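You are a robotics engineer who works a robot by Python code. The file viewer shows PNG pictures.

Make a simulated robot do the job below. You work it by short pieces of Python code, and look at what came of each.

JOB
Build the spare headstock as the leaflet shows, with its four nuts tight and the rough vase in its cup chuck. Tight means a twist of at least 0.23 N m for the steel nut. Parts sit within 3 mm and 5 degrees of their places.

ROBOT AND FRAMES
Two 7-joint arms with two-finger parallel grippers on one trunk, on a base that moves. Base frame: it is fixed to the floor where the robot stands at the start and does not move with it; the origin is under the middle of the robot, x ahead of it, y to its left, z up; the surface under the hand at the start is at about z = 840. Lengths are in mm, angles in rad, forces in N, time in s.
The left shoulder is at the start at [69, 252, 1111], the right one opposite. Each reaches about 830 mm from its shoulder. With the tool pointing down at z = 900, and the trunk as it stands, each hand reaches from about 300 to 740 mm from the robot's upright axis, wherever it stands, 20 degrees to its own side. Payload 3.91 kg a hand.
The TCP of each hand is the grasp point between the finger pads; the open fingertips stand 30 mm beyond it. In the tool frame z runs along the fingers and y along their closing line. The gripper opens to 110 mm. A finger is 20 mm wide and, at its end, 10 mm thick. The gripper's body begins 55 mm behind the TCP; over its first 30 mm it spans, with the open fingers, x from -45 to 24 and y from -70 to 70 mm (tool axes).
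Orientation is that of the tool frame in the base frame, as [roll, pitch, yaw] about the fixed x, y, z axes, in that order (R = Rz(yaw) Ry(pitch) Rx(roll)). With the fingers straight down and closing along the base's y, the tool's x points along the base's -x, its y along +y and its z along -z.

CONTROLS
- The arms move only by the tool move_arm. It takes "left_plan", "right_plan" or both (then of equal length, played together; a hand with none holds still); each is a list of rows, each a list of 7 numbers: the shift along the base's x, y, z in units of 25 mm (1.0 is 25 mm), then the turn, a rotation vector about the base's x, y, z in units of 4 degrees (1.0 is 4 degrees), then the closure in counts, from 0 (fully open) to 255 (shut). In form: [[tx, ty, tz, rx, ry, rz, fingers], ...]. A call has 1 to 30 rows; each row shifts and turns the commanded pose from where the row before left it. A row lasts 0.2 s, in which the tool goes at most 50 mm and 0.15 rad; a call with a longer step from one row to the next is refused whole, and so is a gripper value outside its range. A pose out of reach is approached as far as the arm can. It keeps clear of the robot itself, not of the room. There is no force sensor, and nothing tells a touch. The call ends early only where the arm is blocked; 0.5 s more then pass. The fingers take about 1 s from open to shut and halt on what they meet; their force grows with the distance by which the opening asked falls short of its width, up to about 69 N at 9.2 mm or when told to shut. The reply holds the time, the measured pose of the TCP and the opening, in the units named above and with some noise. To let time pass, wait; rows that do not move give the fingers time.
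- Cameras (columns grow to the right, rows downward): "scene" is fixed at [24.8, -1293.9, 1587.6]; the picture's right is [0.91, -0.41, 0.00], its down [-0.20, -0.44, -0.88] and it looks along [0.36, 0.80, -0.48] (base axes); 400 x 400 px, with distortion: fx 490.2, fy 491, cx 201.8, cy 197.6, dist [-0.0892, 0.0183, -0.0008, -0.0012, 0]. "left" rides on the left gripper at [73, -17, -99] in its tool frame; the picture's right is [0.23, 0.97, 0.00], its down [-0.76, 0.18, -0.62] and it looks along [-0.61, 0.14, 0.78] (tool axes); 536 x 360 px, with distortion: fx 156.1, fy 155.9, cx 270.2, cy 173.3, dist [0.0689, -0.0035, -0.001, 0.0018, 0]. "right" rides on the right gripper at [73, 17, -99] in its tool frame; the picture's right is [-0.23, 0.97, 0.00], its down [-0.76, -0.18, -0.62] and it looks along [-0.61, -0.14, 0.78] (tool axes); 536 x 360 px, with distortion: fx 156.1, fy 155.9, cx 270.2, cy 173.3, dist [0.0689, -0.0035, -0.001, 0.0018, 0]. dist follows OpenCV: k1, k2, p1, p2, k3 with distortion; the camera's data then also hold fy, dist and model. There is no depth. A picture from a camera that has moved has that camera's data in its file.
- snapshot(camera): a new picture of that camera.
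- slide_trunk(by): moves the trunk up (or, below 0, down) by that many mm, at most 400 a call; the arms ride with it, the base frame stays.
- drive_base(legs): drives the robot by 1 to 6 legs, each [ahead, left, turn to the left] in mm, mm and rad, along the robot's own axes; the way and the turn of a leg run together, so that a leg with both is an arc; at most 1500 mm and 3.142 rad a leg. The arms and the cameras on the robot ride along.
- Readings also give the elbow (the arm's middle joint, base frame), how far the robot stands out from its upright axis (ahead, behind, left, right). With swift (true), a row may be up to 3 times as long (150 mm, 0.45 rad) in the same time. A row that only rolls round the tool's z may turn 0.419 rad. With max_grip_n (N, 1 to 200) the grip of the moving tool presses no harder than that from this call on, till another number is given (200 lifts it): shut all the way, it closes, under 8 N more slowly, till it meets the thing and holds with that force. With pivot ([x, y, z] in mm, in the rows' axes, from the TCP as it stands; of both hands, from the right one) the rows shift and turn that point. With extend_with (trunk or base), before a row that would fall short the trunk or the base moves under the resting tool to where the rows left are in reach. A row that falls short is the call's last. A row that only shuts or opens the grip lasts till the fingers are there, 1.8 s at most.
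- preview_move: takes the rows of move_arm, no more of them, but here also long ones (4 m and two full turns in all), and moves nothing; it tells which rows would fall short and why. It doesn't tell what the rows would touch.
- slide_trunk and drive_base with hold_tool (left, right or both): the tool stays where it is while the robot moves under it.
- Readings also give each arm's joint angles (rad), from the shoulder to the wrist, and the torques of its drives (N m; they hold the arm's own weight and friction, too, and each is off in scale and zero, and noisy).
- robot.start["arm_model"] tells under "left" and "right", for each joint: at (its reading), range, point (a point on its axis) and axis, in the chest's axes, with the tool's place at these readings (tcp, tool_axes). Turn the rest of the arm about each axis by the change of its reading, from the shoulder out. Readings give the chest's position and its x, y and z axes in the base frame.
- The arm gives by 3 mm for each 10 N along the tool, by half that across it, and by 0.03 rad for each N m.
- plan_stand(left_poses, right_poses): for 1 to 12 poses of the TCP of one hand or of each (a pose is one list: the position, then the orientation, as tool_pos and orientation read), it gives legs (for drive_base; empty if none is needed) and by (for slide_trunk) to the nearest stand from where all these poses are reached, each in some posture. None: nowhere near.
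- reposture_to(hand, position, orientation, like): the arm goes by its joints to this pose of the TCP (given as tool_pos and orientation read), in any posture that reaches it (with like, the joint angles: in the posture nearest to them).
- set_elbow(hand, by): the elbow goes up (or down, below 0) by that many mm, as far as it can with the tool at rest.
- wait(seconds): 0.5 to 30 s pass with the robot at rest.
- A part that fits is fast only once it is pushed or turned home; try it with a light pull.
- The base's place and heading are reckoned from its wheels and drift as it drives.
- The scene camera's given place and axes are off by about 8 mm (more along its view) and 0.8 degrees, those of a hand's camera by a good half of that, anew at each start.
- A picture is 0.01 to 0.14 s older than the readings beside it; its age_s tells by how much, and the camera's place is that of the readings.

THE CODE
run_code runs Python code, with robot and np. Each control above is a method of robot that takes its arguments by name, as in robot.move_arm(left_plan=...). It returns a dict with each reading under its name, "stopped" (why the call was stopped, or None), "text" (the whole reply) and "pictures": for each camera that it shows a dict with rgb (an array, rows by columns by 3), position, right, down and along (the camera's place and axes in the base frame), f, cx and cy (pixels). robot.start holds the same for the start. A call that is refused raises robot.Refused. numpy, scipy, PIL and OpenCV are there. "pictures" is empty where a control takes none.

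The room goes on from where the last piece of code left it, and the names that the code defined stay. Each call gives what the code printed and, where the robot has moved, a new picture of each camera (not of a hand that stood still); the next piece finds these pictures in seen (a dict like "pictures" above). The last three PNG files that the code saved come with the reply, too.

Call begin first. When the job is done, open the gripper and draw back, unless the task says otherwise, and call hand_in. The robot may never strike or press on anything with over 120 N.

Request:
begin()

```text
The code runs in /workdir/runs/start0.
time: 0.0
left_tool_pos: [415.5, 117.4, 1187.6]
left_orientation: [-3.141, 0.0, 3.142]
left_finger_gap: 109.8
left_joint angles: [2.456, 0.489, -1.211, 1.745, -1.103, 2.011, -1.714]
left_joint torques: [16.17, 0.31, 6.89, -2.46, 0.08, -0.03, 0.12]
left_elbow: [351.3, 385.2, 1234.9]
right_tool_pos: [377.1, -213.1, 1229.9]
right_orientation: [-3.14, 0.001, -3.141]
right_finger_gap: 110.1
right_joint angles: [0.25, 2.512, 0.859, 1.834, -0.6, 1.623, -2.3]
right_joint torques: [9.82, 3.98, 4.06, -5.29, -0.01, -0.08, 0.09]
right_elbow: [159.0, -431.4, 1380.3]
trunk travel left (down, up): [-375.0, 139.0]
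robot x, y, heading: [-1.3, 2.9, 0.005]
stands out: [463.0, 300.0, 456.0, 509.0]
chest position: [50.8, 1.0, 1119.4]
chest axes: [[0.8749, 0.0, -0.4843], [0.0, 1.0, 0.0], [0.4843, 0.0, 0.8749]]
at 0 s; pictures: scene, right, left
```

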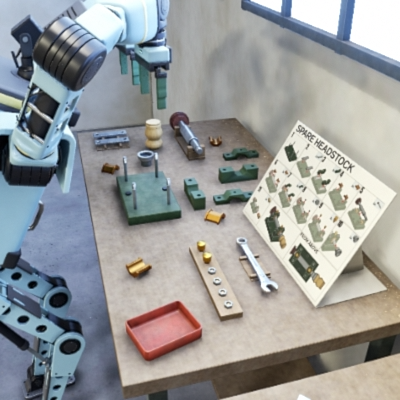

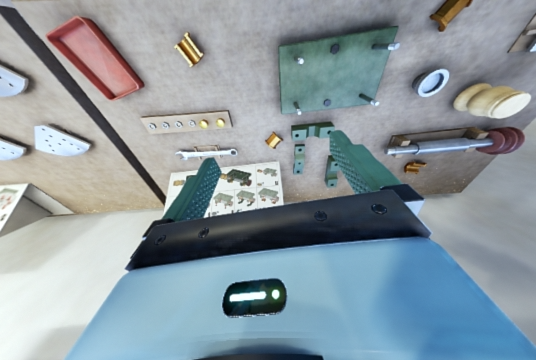

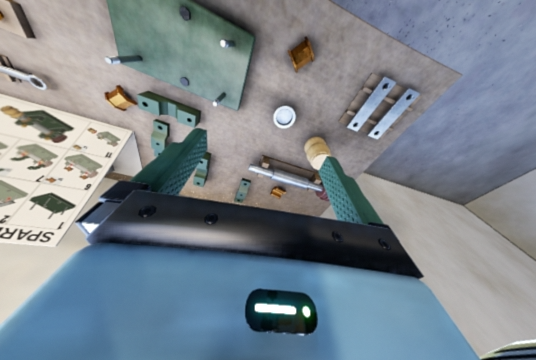

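```python
import cv2, numpy as np, os
from PIL import Image
print(robot.start.keys())
for k,v in robot.start.items():
    if k not in('pictures','text'): print(k,v)
for c,p in robot.start['pictures'].items():
    print(c,{k:v for k,v in p.items() if k!='rgb'})
def save(rgb,name,s=3,box=None):
    if box is not None:
        rgb=rgb[box[1]:box[3],box[0]:box[2]]
    Image.fromarray(cv2.resize(np.ascontiguousarray(rgb),None,fx=s,fy=s,interpolation=cv2.INTER_CUBIC)).save(name)
save(robot.start['pictures']['scene']['rgb'],'a.png',3)
save(robot.start['pictures']['scene']['rgb'],'b.png',6,(230,110,400,320))
print(os.getcwd())
```

```text
dict_keys(['stopped', 'text', 'time', 'left_tool_pos', 'left_orientation', 'left_finger_gap', 'left_joint angles', 'left_joint torques', 'left_elbow', 'right_tool_pos', 'right_orientation', 'right_finger_gap', 'right_joint angles', 'right_joint torques', 'right_elbow', 'trunk travel left (down, up)', 'robot x, y, heading', 'stands out', 'chest position', 'chest axes', 'pictures', 'arm_model'])
stopped None
time 0.0
left_tool_pos [415.5, 117.4, 1187.6]
left_orientation [-3.141, 0.0, 3.142]
left_finger_gap 109.8
left_joint angles [2.456, 0.489, -1.211, 1.745, -1.103, 2.011, -1.714]
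left_joint torques [16.17, 0.31, 6.89, -2.46, 0.08, -0.03, 0.12]
left_elbow [351.3, 385.2, 1234.9]
right_tool_pos [377.1, -213.1, 1229.9]
right_orientation [-3.14, 0.001, -3.141]
right_finger_gap 110.1
right_joint angles [0.25, 2.512, 0.859, 1.834, -0.6, 1.623, -2.3]
right_joint torques [9.82, 3.98, 4.06, -5.29, -0.01, -0.08, 0.09]
right_elbow [159.0, -431.4, 1380.3]
trunk travel left (down, up) [-375.0, 139.0]
robot x, y, heading [-1.3, 2.9, 0.005]
stands out [463.0, 300.0, 456.0, 509.0]
chest position [50.8, 1.0, 1119.4]
chest axes [[0.8749, 0.0, -0.4843], [0.0, 1.0, 0.0], [0.4843, 0.0, 0.8749]]
arm_model {'left': {'at': [2.4562, 0.48852, -1.21073, 1.74603, -1.10305, 2.00992, -1.71444], 'range': [[-1.15192, 2.96706], [-0.40143, 2.56563], [-2.56563, 2.56563], [0.03491, 2.51327], [-2.86234, 2.86234], [-2.00713, 2.00713], [-3.00197, 3.00197]], 'point': [[20.0, 182.0, 0.0], [20.0, 252.0, 0.0], [75.8, 298.8, 68.3], [206.2, 383.4, 244.4], [213.6, 304.9, 310.3], [194.3, 117.8, 401.2], [221.0, 117.8, 353.1]], 'axis': [[0.0, -1.0, 0.0], [-0.7742, 0.0, 0.6329], [-0.5589, -0.4692, -0.6837], [0.8292, -0.3111, -0.4644], [0.0923, 0.8956, -0.4351], [0.8659, 0.1436, 0.4792], [-0.4843, 0.0002, 0.8749]], 'slides': [False, False, False, False, False, False, False], 'tcp': [286.4, 117.7, 235.0], 'tool_axes': [[-0.8749, -0.0003, -0.4843], [-0.0002, 1.0, -0.0004], [0.4843, -0.0002, -0.8749]]}, 'right': {'at': [0.24888, 2.51135, 0.8594, 1.83521, -0.60092, 1.62333, -2.29999], 'range': [[-1.15192, 2.96706], [-0.40143, 2.56563], [-2.56563, 2.56563], [0.03491, 2.51327], [-2.86234, 2.86234], [-2.00713, 2.00713], [-3.00197, 3.00197]], 'point': [[20.0, -182.0, 0.0], [20.0, -252.0, 0.0], [0.1, -310.8, 78.2], [-30.5, -429.8, 278.4], [22.5, -368.9, 341.9], [138.8, -213.3, 418.8], [165.5, -213.3, 370.7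]], 'axis': [[0.0, -1.0, 0.0], [-0.9692, 0.0, -0.2463], [-0.199, -0.5894, 0.783], [-0.8289, 0.5275, 0.1864], [0.5567, 0.7447, 0.3682], [-0.6523, 0.6663, -0.3612], [0.4844, 0.0, -0.8748]], 'slides': [False, False, False, False, False, False, False], 'tcp': [230.9, -213.3, 252.6], 'tool_axes': [[-0.8748, 0.0, -0.4844], [0.0, 1.0, 0.0], [0.4844, 0.0, -0.8748]]}}
scene {'position': array([   24.8, -1293.9,  1587.6]), 'right': array([ 0.9139, -0.4058,  0.    ]), 'down': array([-0.1964, -0.4423, -0.8751]), 'along': array([ 0.3552,  0.7998, -0.4839]), 'f': 490.2, 'cx': 201.8, 'cy': 197.6, 'fy': 491.0, 'dist': array([-0.0892,  0.0183, -0.0008, -0.0012,  0.    ]), 'model': 'radial', 'age_s': 0.073}
right {'position': array([ 303.3, -195.8, 1328.4]), 'right': array([ 2.275e-01,  9.737e-01, -6.000e-04]), 'down': array([ 0.7619, -0.1776,  0.6229]), 'along': array([ 0.6064, -0.1422, -0.7823]), 'f': 156.1, 'cx': 270.2, 'cy': 173.3, 'fy': 155.9, 'dist': array([ 0.0689, -0.0035, -0.001 ,  0.0018,  0.    ]), 'model': 'radial', 'age_s': 0.019}
left {'position': array([ 342.9,  100.4, 1286.9]), 'right': array([-2.287e-01,  9.735e-01, -3.000e-04]), 'down': array([0.763 , 0.1795, 0.621 ]), 'along': array([ 0.6046,  0.1418, -0.7838]), 'f': 156.1, 'cx': 270.2, 'cy': 173.3, 'fy': 155.9, 'dist': array([ 0.0689, -0.0035, -0.001 ,  0.0018,  0.    ]), 'model': 'radial', 'age_s': 0.026}
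/workdir/runs/start0
at 0 s; pictures: a.png, b.png
```

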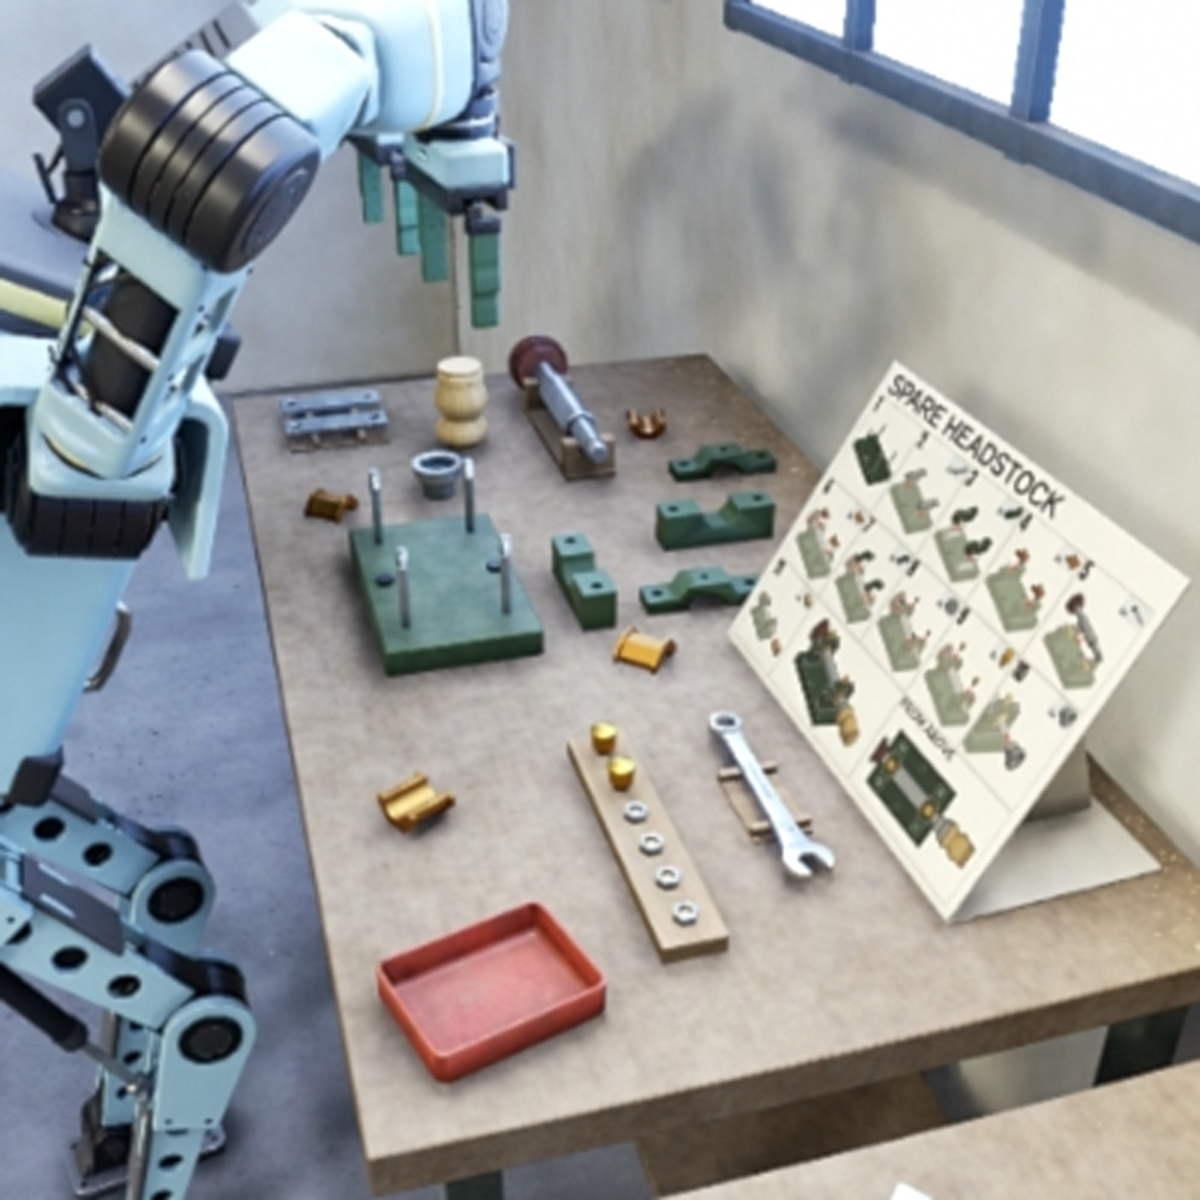

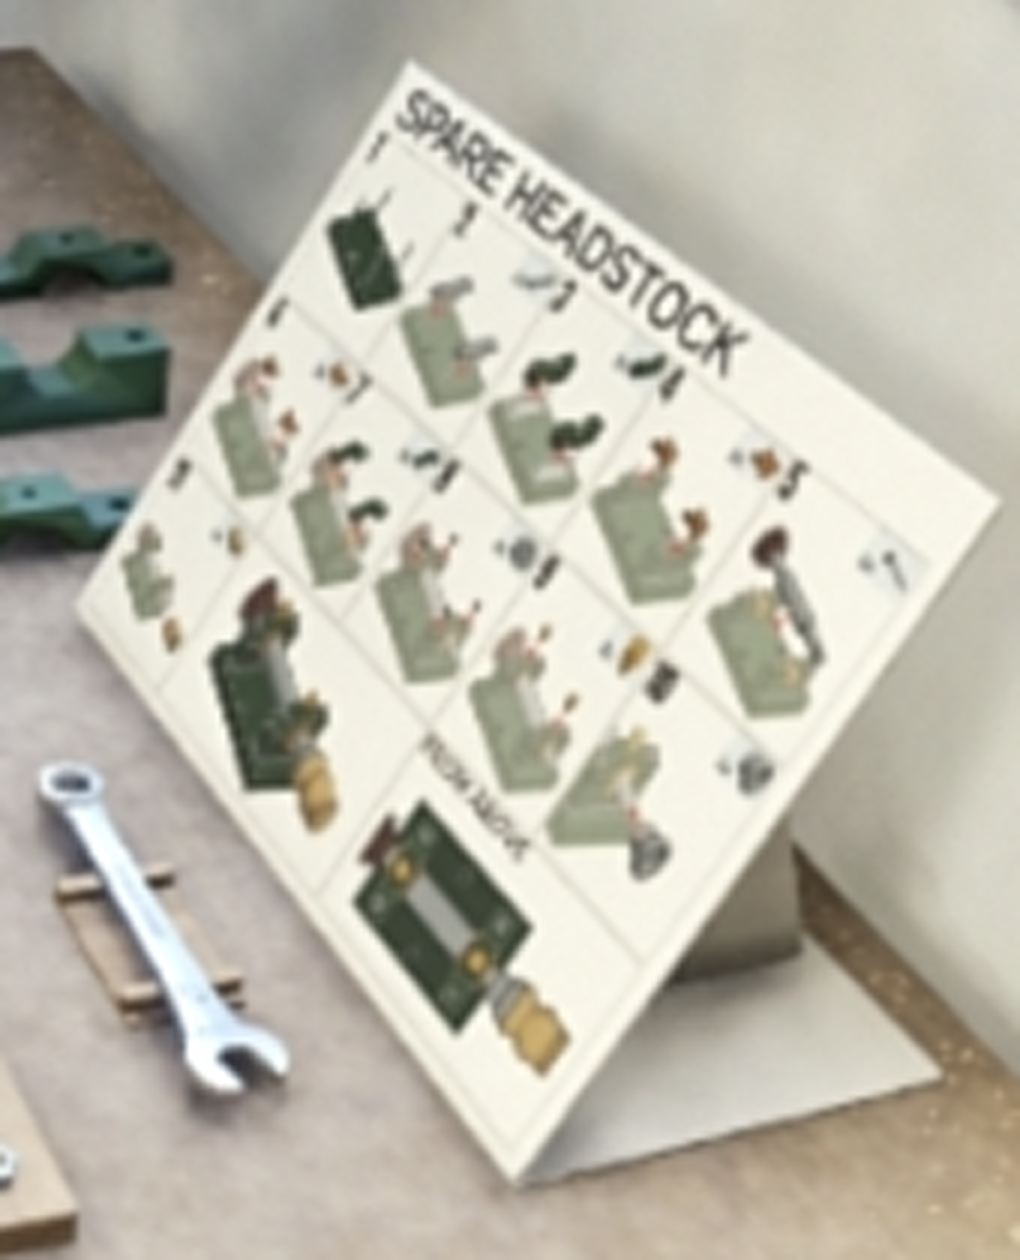

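```python
from scipy.spatial.transform import Rotation as Rot
np.set_printoptions(precision=2,suppress=True,linewidth=160)
def Kof(p): return np.array([[p['f'],0,p['cx']],[0,p.get('fy',p['f']),p['cy']],[0,0,1.]])
def Rc(p): return np.array([p['right'],p['down'],p['along']]).T
def ray(p,uv):
    uv=np.array(uv,float).reshape(-1,1,2)
    n=cv2.undistortPointsIter(uv,Kof(p),np.array(p['dist'],float),None,None,(3,100,1e-9)).reshape(-1,2)
    d=np.c_[n,np.ones(len(n))]@Rc(p).T
    return d/np.linalg.norm(d,axis=1)[:,None]
def onz(p,uv,z):
    d=ray(p,uv); o=np.array(p['position'])
    r=o+d*((z-o[2])/d[:,2])[:,None]
    return r[0] if len(r)==1 else r
def proj(p,P):
    P=np.array(P,float).reshape(-1,3)
    c=(P-p['position'])@Rc(p)
    x=c[:,0]/c[:,2];y=c[:,1]/c[:,2];r2=x*x+y*y
    k1,k2,p1,p2,k3=p['dist']
    f=1+k1*r2+k2*r2*r2+k3*r2**3
    xd=x*f+2*p1*x*y+p2*(r2+2*x*x); yd=y*f+p1*(r2+2*y*y)+2*p2*x*y
    uv=np.c_[p['f']*xd+p['cx'],p['fy']*yd+p['cy']]
    uv[(c[:,2]<=0)|(r2>9)]=-1000
    return uv
def tri(obs):
    A=np.zeros((3,3));b=np.zeros(3)
    for p,uv in obs:
        d=ray(p,uv)[0];M=np.eye(3)-np.outer(d,d);A+=M;b+=M@p['position']
    X=np.linalg.solve(A,b)
    return X,[np.round(proj(p,X)[0]-uv,1) for p,uv in obs]
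S0=robot.start['pictures']
sc=S0['scene']
for n,uv in dict(leafBL=(729,633),leafBR=(950,920),plate1=(388,676),plate2=(542,650),tab1=(368,1162),tab2=(232,397),tab3=(706,354),vase=(462,440),chuck=(437,492),sh1=(330,510),sh2=(416,810),sh3=(645,655),sh4=(645,430),nut1=(636,812),nut4=(685,912),blockA=(584,600),blockB=(715,535),capA=(700,600),capB=(722,470),shims=(335,430),spindle=(570,450)).items():
    print(n,onz(sc,np.array(uv)/3-0.33,840))
```

```text
leafBL [ 653.04 -182.36  840.  ]
leafBR [ 604.49 -628.57  840.  ]
plate1 [ 316.98 -121.79  840.  ]
plate2 [ 469.46 -136.76  840.  ]
tab1 [ 140.4  -667.32  840.  ]
tab2 [325.86 672.03 840.  ]
tab3 [1009.72  556.91  840.  ]
vase [569.46 393.89 840.  ]
chuck [489.94 255.08 840.  ]
sh1 [359.29 258.97 840.  ]
sh2 [ 278.06 -333.37  840.  ]
sh3 [ 557.96 -186.39  840.  ]
sh4 [800.63 327.72 840.  ]
nut1 [ 444.37 -409.81  840.  ]
nut4 [ 426.05 -537.39  840.  ]
blockA [546.81 -60.99 840.  ]
blockB [741.83  17.4  840.  ]
capA [ 657.38 -110.1   840.  ]
capB [833.26 173.08 840.  ]
shims [427.19 494.89 840.  ]
spindle [684.85 306.75 840.  ]
at 0 s; pictures: none, as the robot has not moved
```

```python
from scipy.optimize import least_squares
BL=onz(sc,np.array((729,633))/3-.33,842);BR=onz(sc,np.array((950,920))/3-.33,842)
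e=(BL-BR)/np.linalg.norm(BL-BR); nx=np.array([e[1],-e[0],0])
def res(a):
    u=a[0]*nx+np.array([0,0,a[1]])
    return np.r_[proj(sc,BL+u)[0]-(np.array((894,360))/3-.33),proj(sc,BR+u)[0]-(np.array((1190,580))/3-.33)]
r=least_squares(res,[100,200]);print(r.x,r.fun,BL,BR,nx)
LU=r.x[0]*nx+np.array([0,0,r.x[1]])
ST={'r':robot.start}
def upd(r):
    if 'left_tool_pos' in r: ST['r']=r
    return r
def pose(h):
    r=ST['r'];return np.array(r[h+'_tool_pos'],float),Rot.from_euler('xyz',r[h+'_orientation']).as_matrix()
def Rz(d): return Rot.from_euler('z',d,degrees=True).as_matrix()
def Ry(d): return Rot.from_euler('y',d,degrees=True).as_matrix()
def Rx(d): return Rot.from_euler('x',d,degrees=True).as_matrix()
D0=np.diag([-1.,1,-1])
def RD(yaw=0,pitch=0): return Rz(yaw)@Ry(-pitch)@D0   # pitch>0: fingers point forward
GR={'left':0,'right':0}
def mkrows(p0,R0,p1,R1,g,step=30,ast=7,n=None):
    dp=np.array(p1,float)-p0; rv=np.degrees(Rot.from_matrix(R1@R0.T).as_rotvec())
    if n is None: n=int(max(1,np.ceil(np.linalg.norm(dp)/step),np.ceil(np.linalg.norm(rv)/ast)))
    return [list(dp/n/25)+list(rv/n/4)+[g] for i in range(n)]
def show(r,h=None):
    for hh in ([h] if h else ['left','right']):
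        print(hh,r[hh+'_tool_pos'],r[hh+'_orientation'],'gap',r[hh+'_finger_gap'],'q',r[hh+'_joint angles'],'t',r['time'],('STOP '+str(r['stopped'])) if r['stopped'] else '')
def play(h,rows,**kw):
    for i in range(0,len(rows),30):
        r=upd(robot.move_arm(**{h+'_plan':[[float(x) for x in w] for w in rows[i:i+30]]},**kw))
        if r['stopped']: break
    return r
def goto(h,p=None,R=None,g=None,step=30,ast=7,v=True,**kw):
    p0,R0=pose(h)
    if p is None:p=p0
    if R is None:R=R0
    if g is not None: GR[h]=g
    r=play(h,mkrows(p0,R0,p,R,GR[h],step,ast),**kw)
    if v: show(r,h)
    return r
def prev(h,p,R):
    p0,R0=pose(h)
    rows=mkrows(p0,R0,p,R,GR[h],n=10)
    r=robot.preview_move(**{h+'_plan':[[float(x) for x in w] for w in rows]});print(r['text'])
CAMT={'left':np.array([73,-17,-99.]),'right':np.array([73,17,-99.])}
ln=np.cross(e,LU);ln/=np.linalg.norm(ln);print(ln, (BL+BR)/2+LU/2)
```

```text
[155.6  267.05] [-0.37  1.08  0.25 -0.83] [ 651.36 -185.33  842.  ] [ 602.94 -630.35  842.  ] [ 0.99 -0.11  0.  ]
[ 0.86 -0.09 -0.5 ] [ 704.49 -416.25  975.52]
at 0 s; pictures: none, as the robot has not moved
```

```python
LC=(BL+BR)/2+LU/2; lu=LU/np.linalg.norm(LU)
Rv=RD(-6,40)
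cam=LC-ln*220-lu*20
pv=cam-Rv@CAMT['right'];print(pv)
prev('right',pv,Rv)
```

```text
[ 622.64 -424.01 1040.09]
every row is in reach
at 0 s; pictures: scene
```

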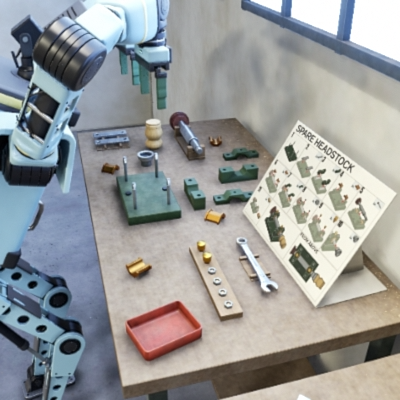

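```python
r=goto('right',pv,Rv)
def rect(p,O,ex,ey,w,h,s=3):
    u,v=np.meshgrid(np.arange(int(w*s))/s,np.arange(int(h*s))/s)
    P=O+u[...,None]*ex+v[...,None]*ey
    m=proj(p,P.reshape(-1,3)).reshape(u.shape+(2,)).astype(np.float32)
    return cv2.remap(np.ascontiguousarray(p['rgb']),m[...,0],m[...,1],cv2.INTER_CUBIC)
def snap(c):
    return robot.snapshot(camera=c)['pictures'][c]
p=snap('right')
Image.fromarray(rect(p,BL+LU+e*10+lu*10,-e,-lu,470,330,3)).save('a.png')
```

```text
right [622.1, -423.7, 1039.8] [3.139, 0.696, 3.034] gap 110.1 q [-0.19, 2.171, 0.586, 1.707, -1.642, 0.773, -2.323] t 3.1
at 3 s; pictures: scene, right, a.png
```

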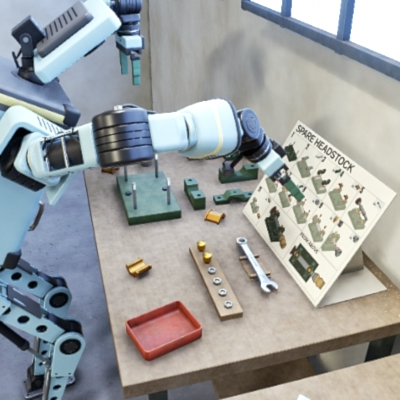

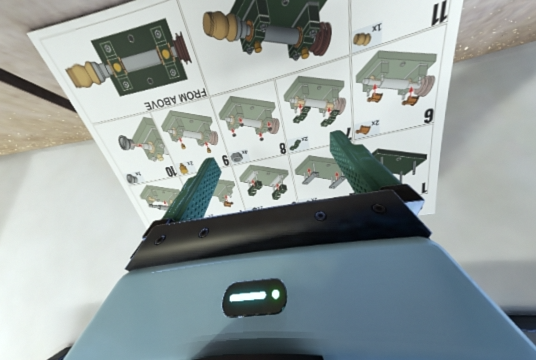

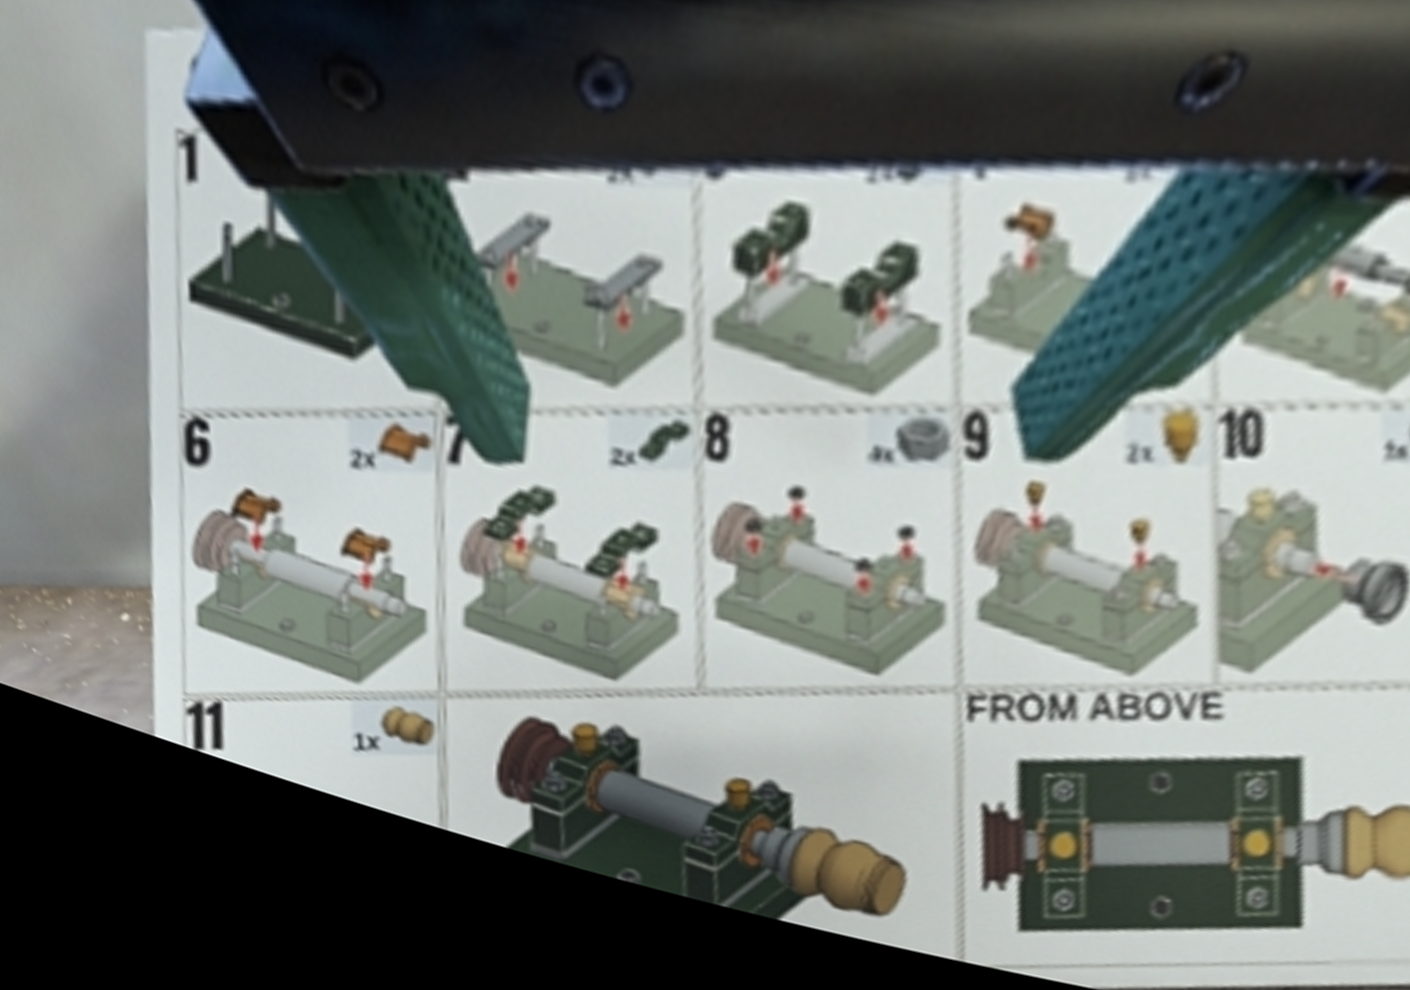

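```python
LO=BL+LU-e*40   # top-left corner
def lview(u,v,d=180,pitch=55):
    Rv=RD(-6,pitch); T=LO-e*u-lu*v
    cam=T-ln*d-lu*45
    r=goto('right',cam-Rv@CAMT['right'],Rv)
    return snap('right')
LP={}
LP[1]=lview(110,85)
Image.fromarray(rect(LP[1],LO+e*10+lu*10,-e,-lu,280,200,5)).save('a.png')
LP[2]=lview(330,85)
Image.fromarray(rect(LP[2],LO-e*190+lu*10,-e,-lu,280,200,5)).save('b.png')
```

```text
right [690.1, -356.8, 1091.2] [-3.141, 0.957, 3.035] gap 110.1 q [-0.274, 2.379, 0.658, 1.628, -1.95, 0.649, -1.929] t 4.4 
right [667.1, -577.2, 1089.3] [-3.14, 0.966, 3.038] gap 110.1 q [-0.264, 2.047, 0.635, 1.299, -1.401, 0.532, -2.89] t 6.5
at 6 s; pictures: scene, right, a.png, b.png
```

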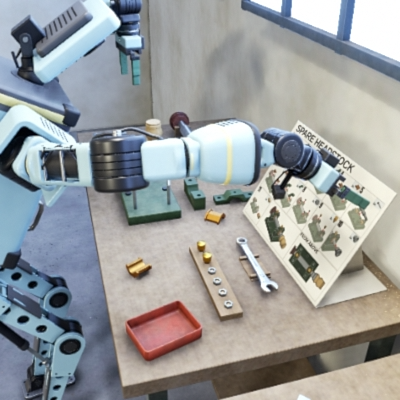

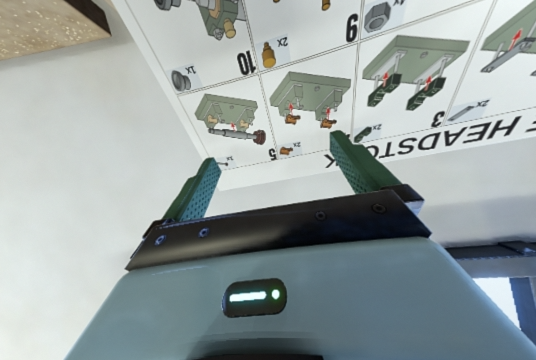

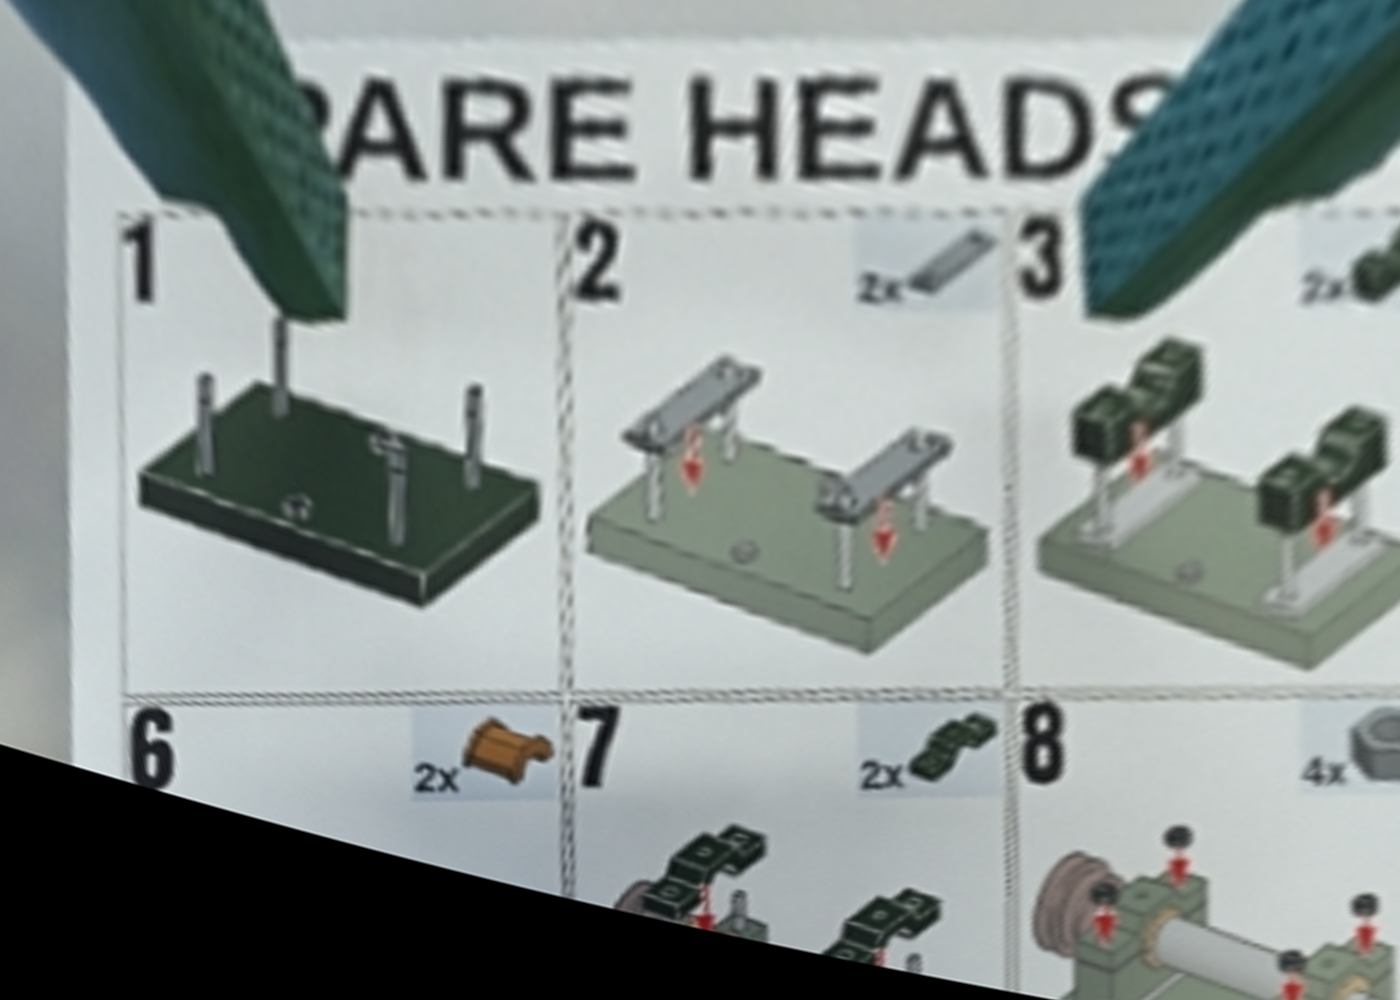

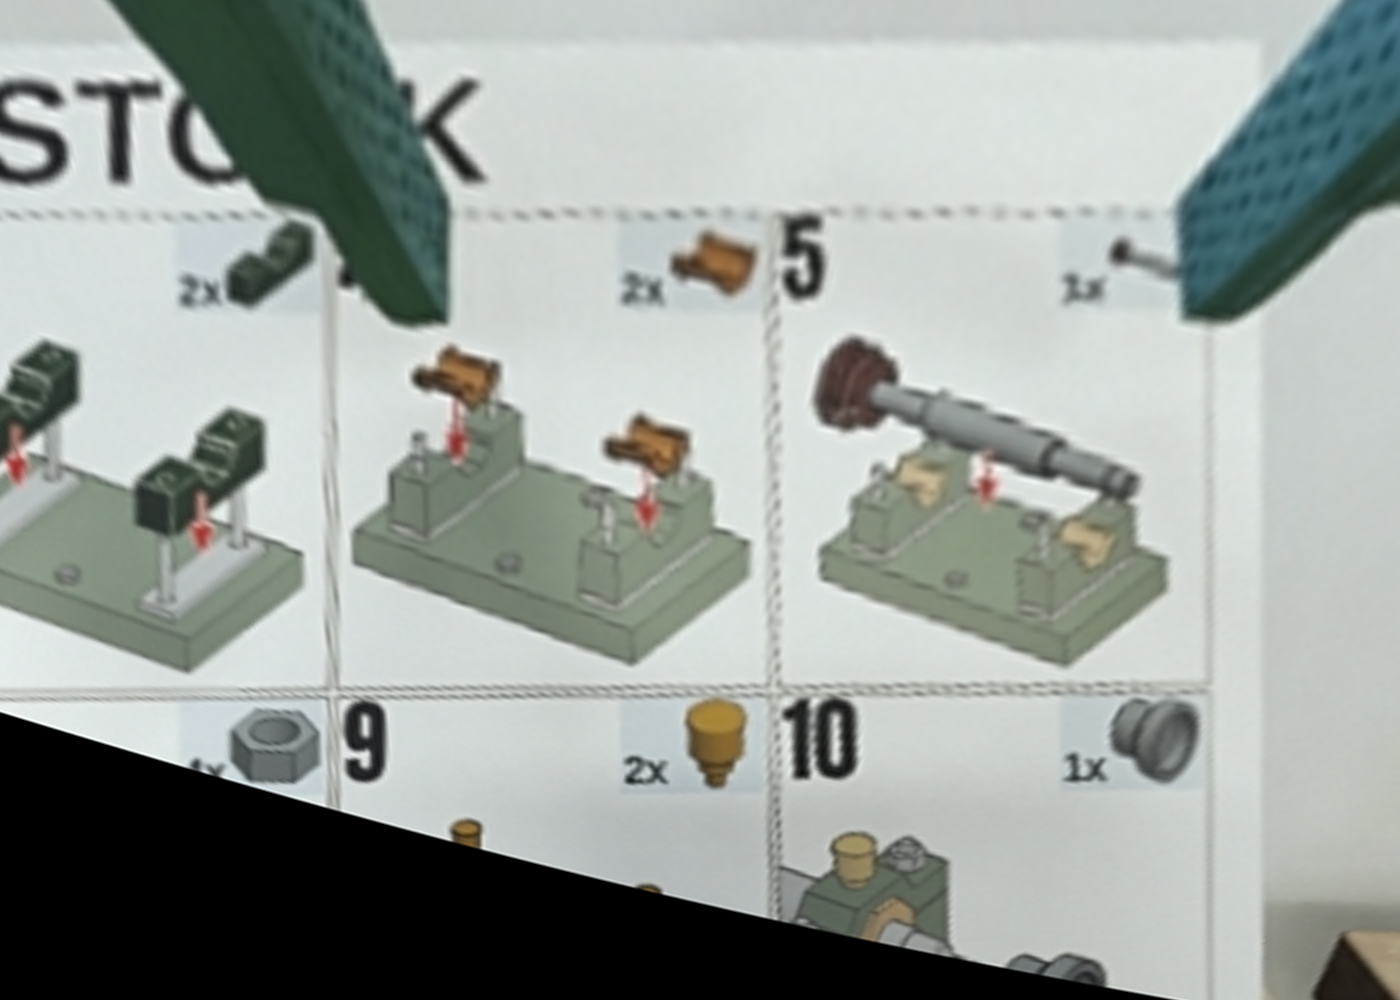

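```python
LP[3]=lview(335,185)
Image.fromarray(rect(LP[3],LO-e*190-lu*110,-e,-lu,280,200,5)).save('a.png')
LP[4]=lview(335,255,pitch=50)
Image.fromarray(rect(LP[4],LO-e*190-lu*130,-e,-lu,280,200,5)).save('b.png')
LP[5]=lview(110,255,pitch=50)
Image.fromarray(rect(LP[5],LO+e*10-lu*120,-e,-lu,280,200,5)).save('c.png')
```

```text
right [614.7, -574.4, 1003.8] [-3.138, 0.959, 3.048] gap 110.1 q [-0.218, 1.843, 0.524, 1.56, -1.794, 0.45, -2.618] t 7.8 
right [582.5, -570.5, 933.3] [3.134, 0.871, 3.03] gap 110.1 q [-0.262, 1.778, 0.456, 1.637, -1.932, 0.438, -2.505] t 9.0 
right [605.7, -349.8, 931.9] [-3.142, 0.875, 3.032] gap 110.1 q [-0.546, 2.149, 0.738, 1.976, -2.484, 0.819, -1.564] t 11.0
at 11 s; pictures: scene, right, a.png, b.png, c.png
```

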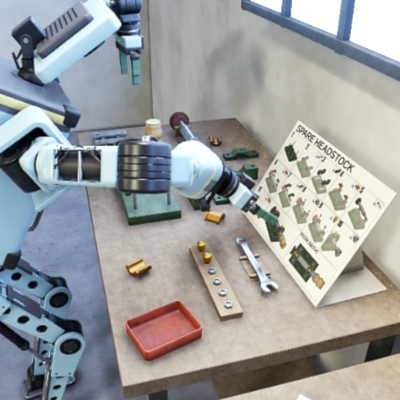

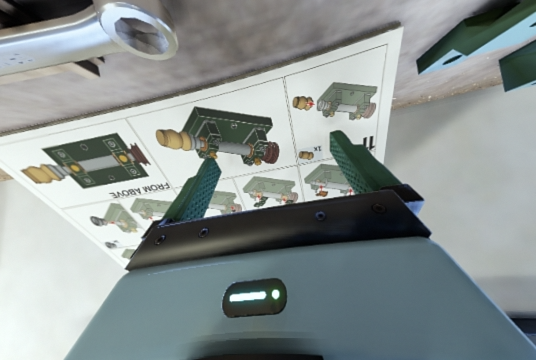

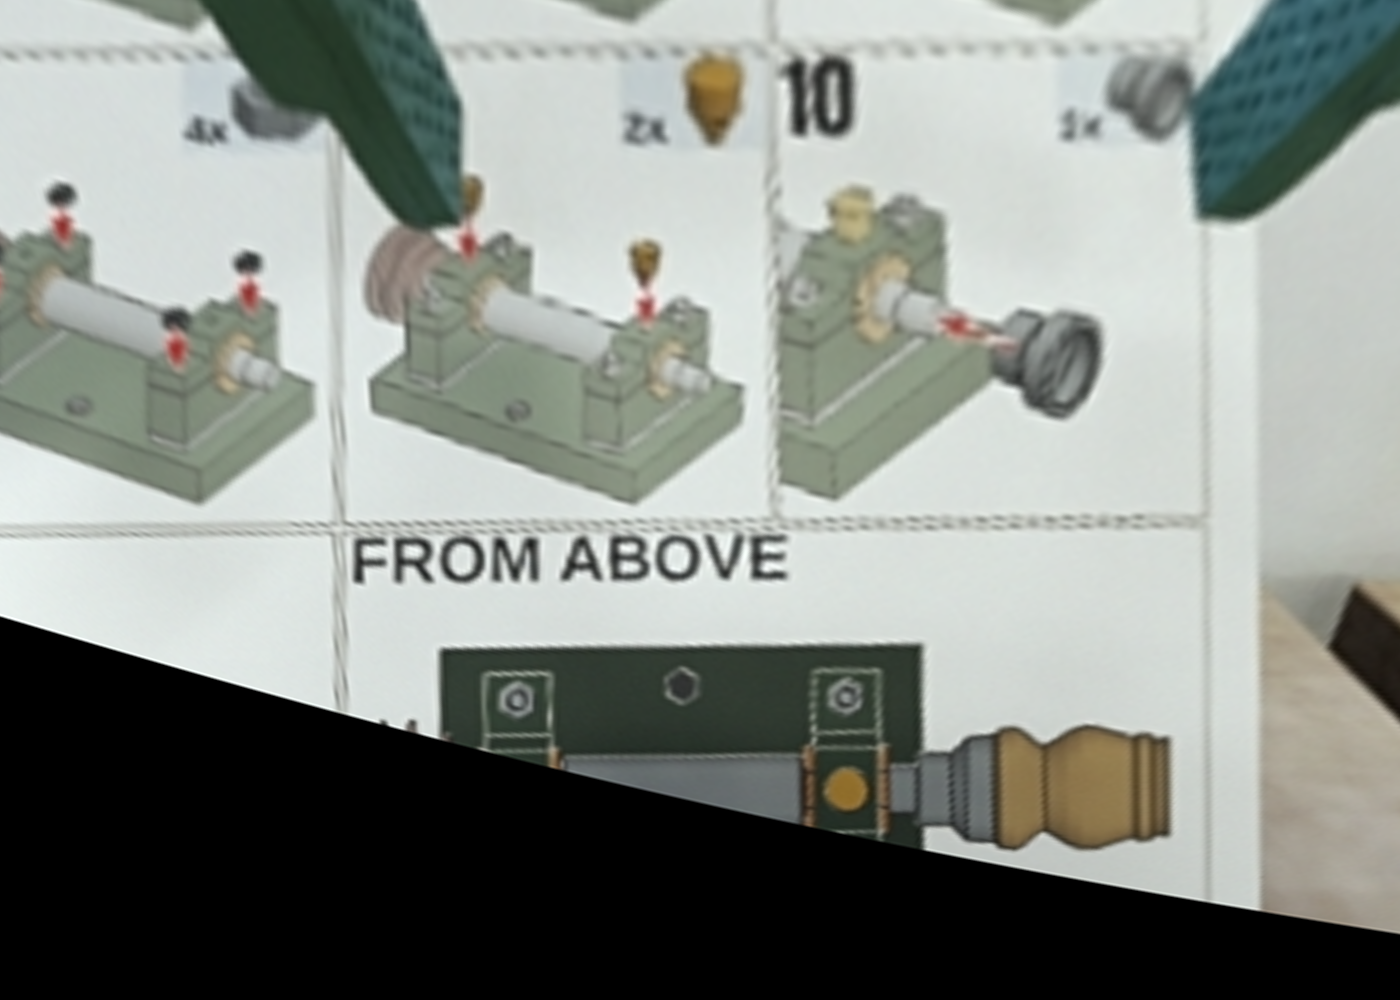

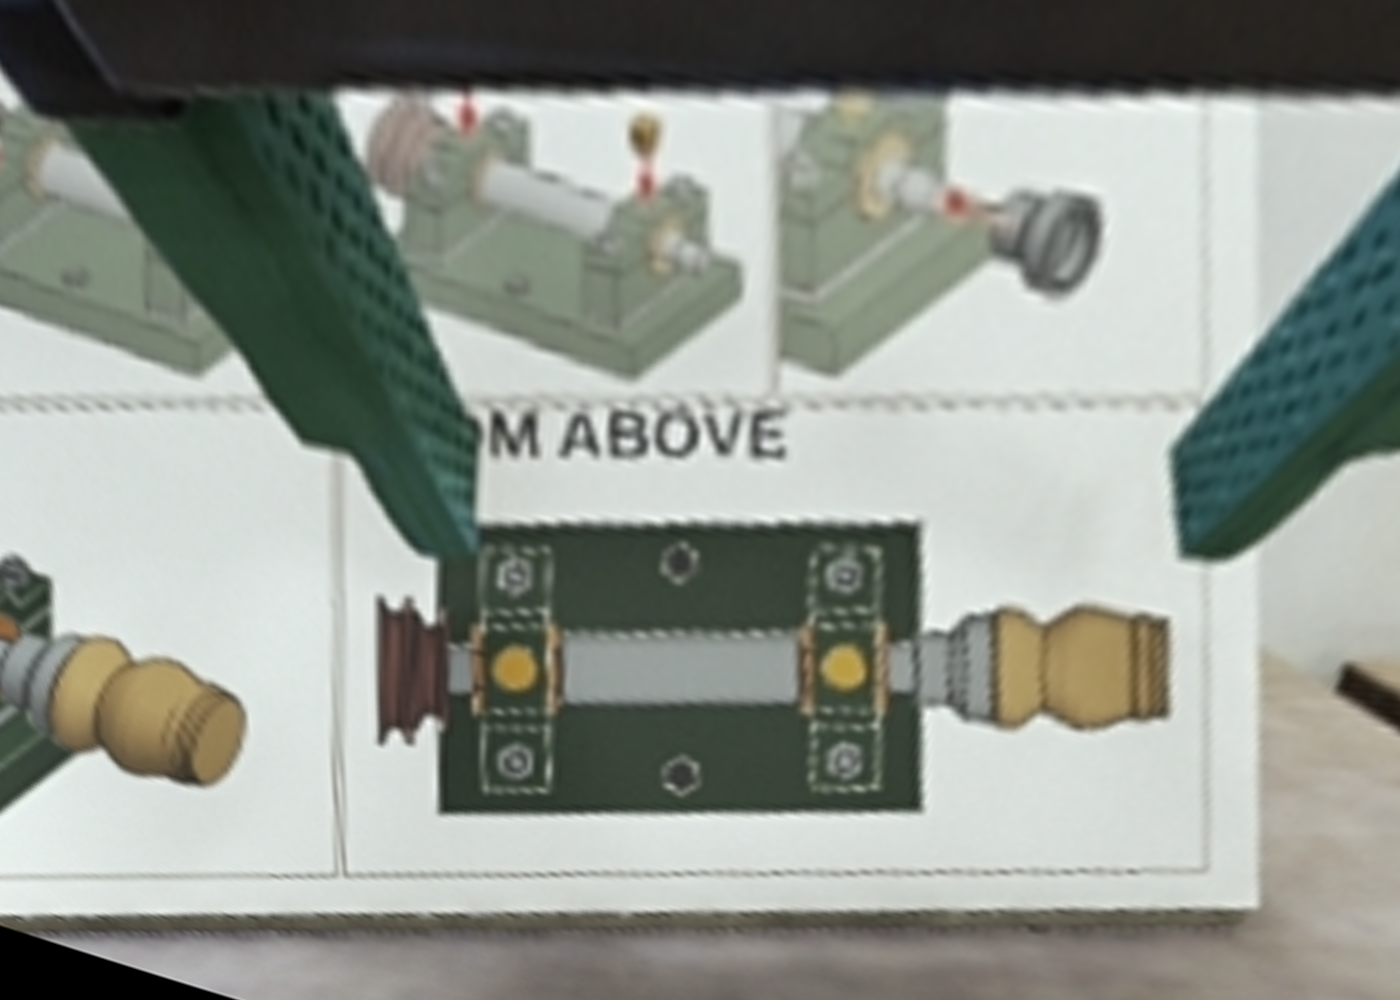

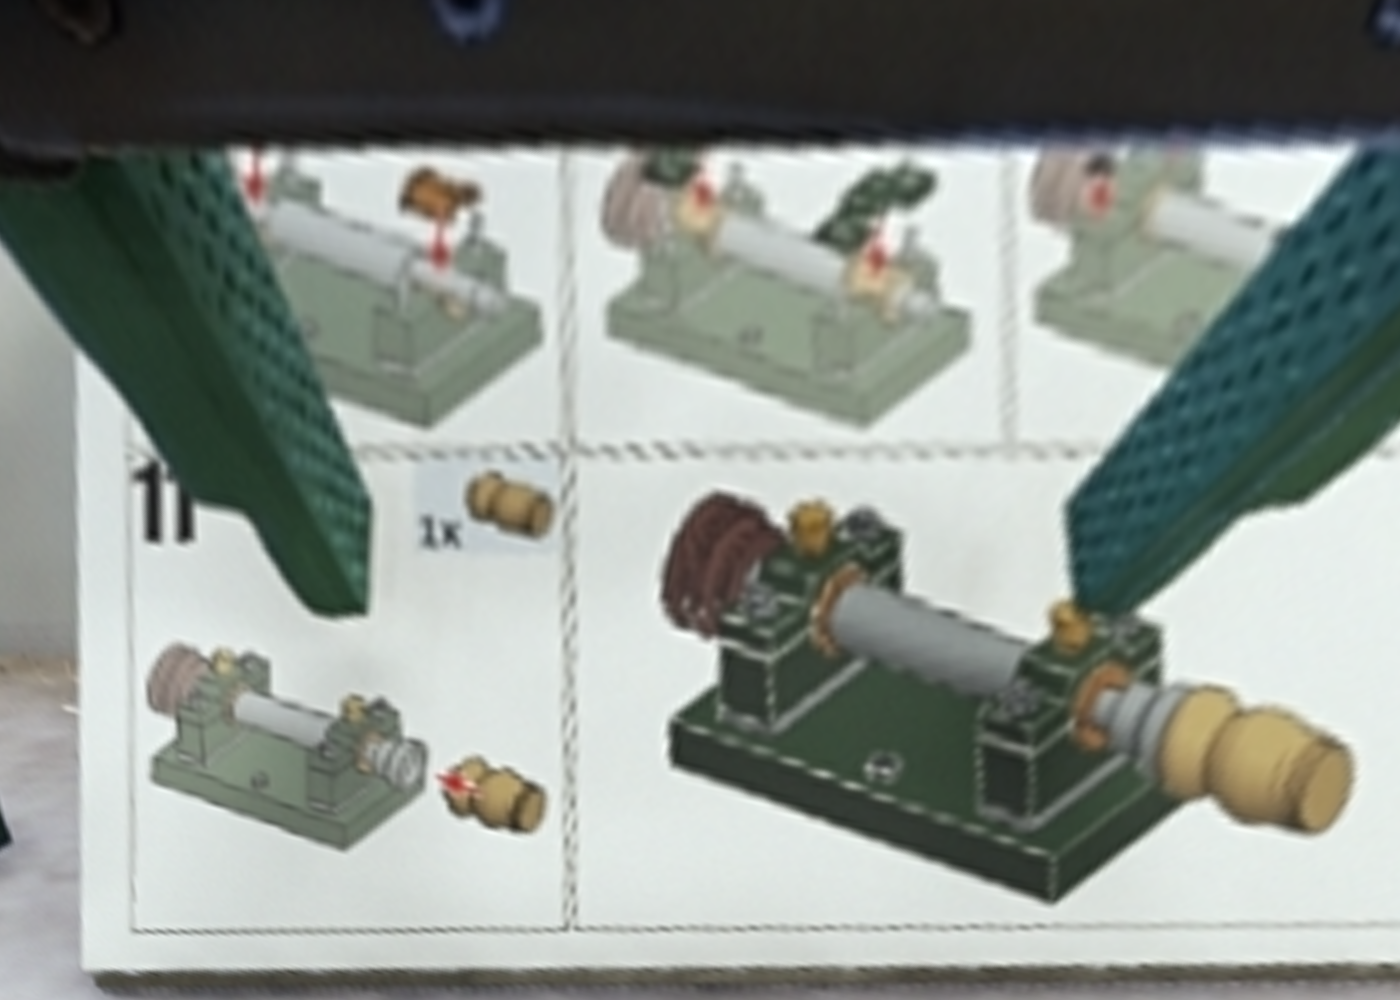

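```python
goto('right',[560,-350,1040],RD(-6,40))
def top(p,x0,x1,y0,y1,z,s=3):
    # picture: up = +x, left = +y
    return rect(p,np.array([x1,y1,z]),np.array([0,-1.,0]),np.array([-1.,0,0]),y1-y0,x1-x0,s)
def grid(img,x1,y1,s,st=50):
    img=img.copy();H,W=img.shape[:2]
    for x in np.arange(np.floor(x1/st)*st,x1-H/s,-st):
        v=int(round((x1-x)*s));cv2.line(img,(0,v),(14,v),(255,255,0),1);cv2.putText(img,'%d'%x,(16,v+4),0,.45,(255,255,0),1)
        for y in np.arange(np.floor(y1/st)*st,y1-W/s,-st):
            cv2.drawMarker(img,(int(round((y1-y)*s)),v),(255,255,0),cv2.MARKER_CROSS,5,1)
    for y in np.arange(np.floor(y1/st)*st,y1-W/s,-st):
        u=int(round((y1-y)*s));cv2.line(img,(u,0),(u,14),(255,255,0),1);cv2.putText(img,'%d'%y,(u-14,28),0,.45,(255,255,0),1)
    return img
def topsave(p,name,x0,x1,y0,y1,z,s=3,st=50):
    Image.fromarray(grid(top(p,x0,x1,y0,y1,z,s),x1,y1,s,st)).save(name)
goto('right',[440,-330,1030],RD(0,-10))
V={}
V['r1']=snap('right')
topsave(V['r1'],'a.png',250,700,-650,-50,840,2.2)
goto('left',[470,330,1080],RD(0,-10))
V['l1']=snap('left')
topsave(V['l1'],'b.png',300,900,-50,650,840,2)
```

```text
right [560.2, -350.1, 1038.6] [-3.14, 0.697, 3.041] gap 110.1 q [-0.19, 2.094, 0.731, 2.044, -1.873, 0.984, -1.995] t 12.4 
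right [439.0, -328.6, 1032.2] [3.14, -0.172, -3.14] gap 110.1 q [-0.183, 2.208, 0.763, 1.887, -1.011, 1.527, -2.447] t 14.5 
left [469.8, 330.5, 1080.0] [3.141, -0.171, 3.139] gap 109.8 q [2.475, 0.977, -1.637, 1.705, -1.189, 1.925, -2.36] t 16.7
at 17 s; pictures: scene, right, left, a.png, b.png
```

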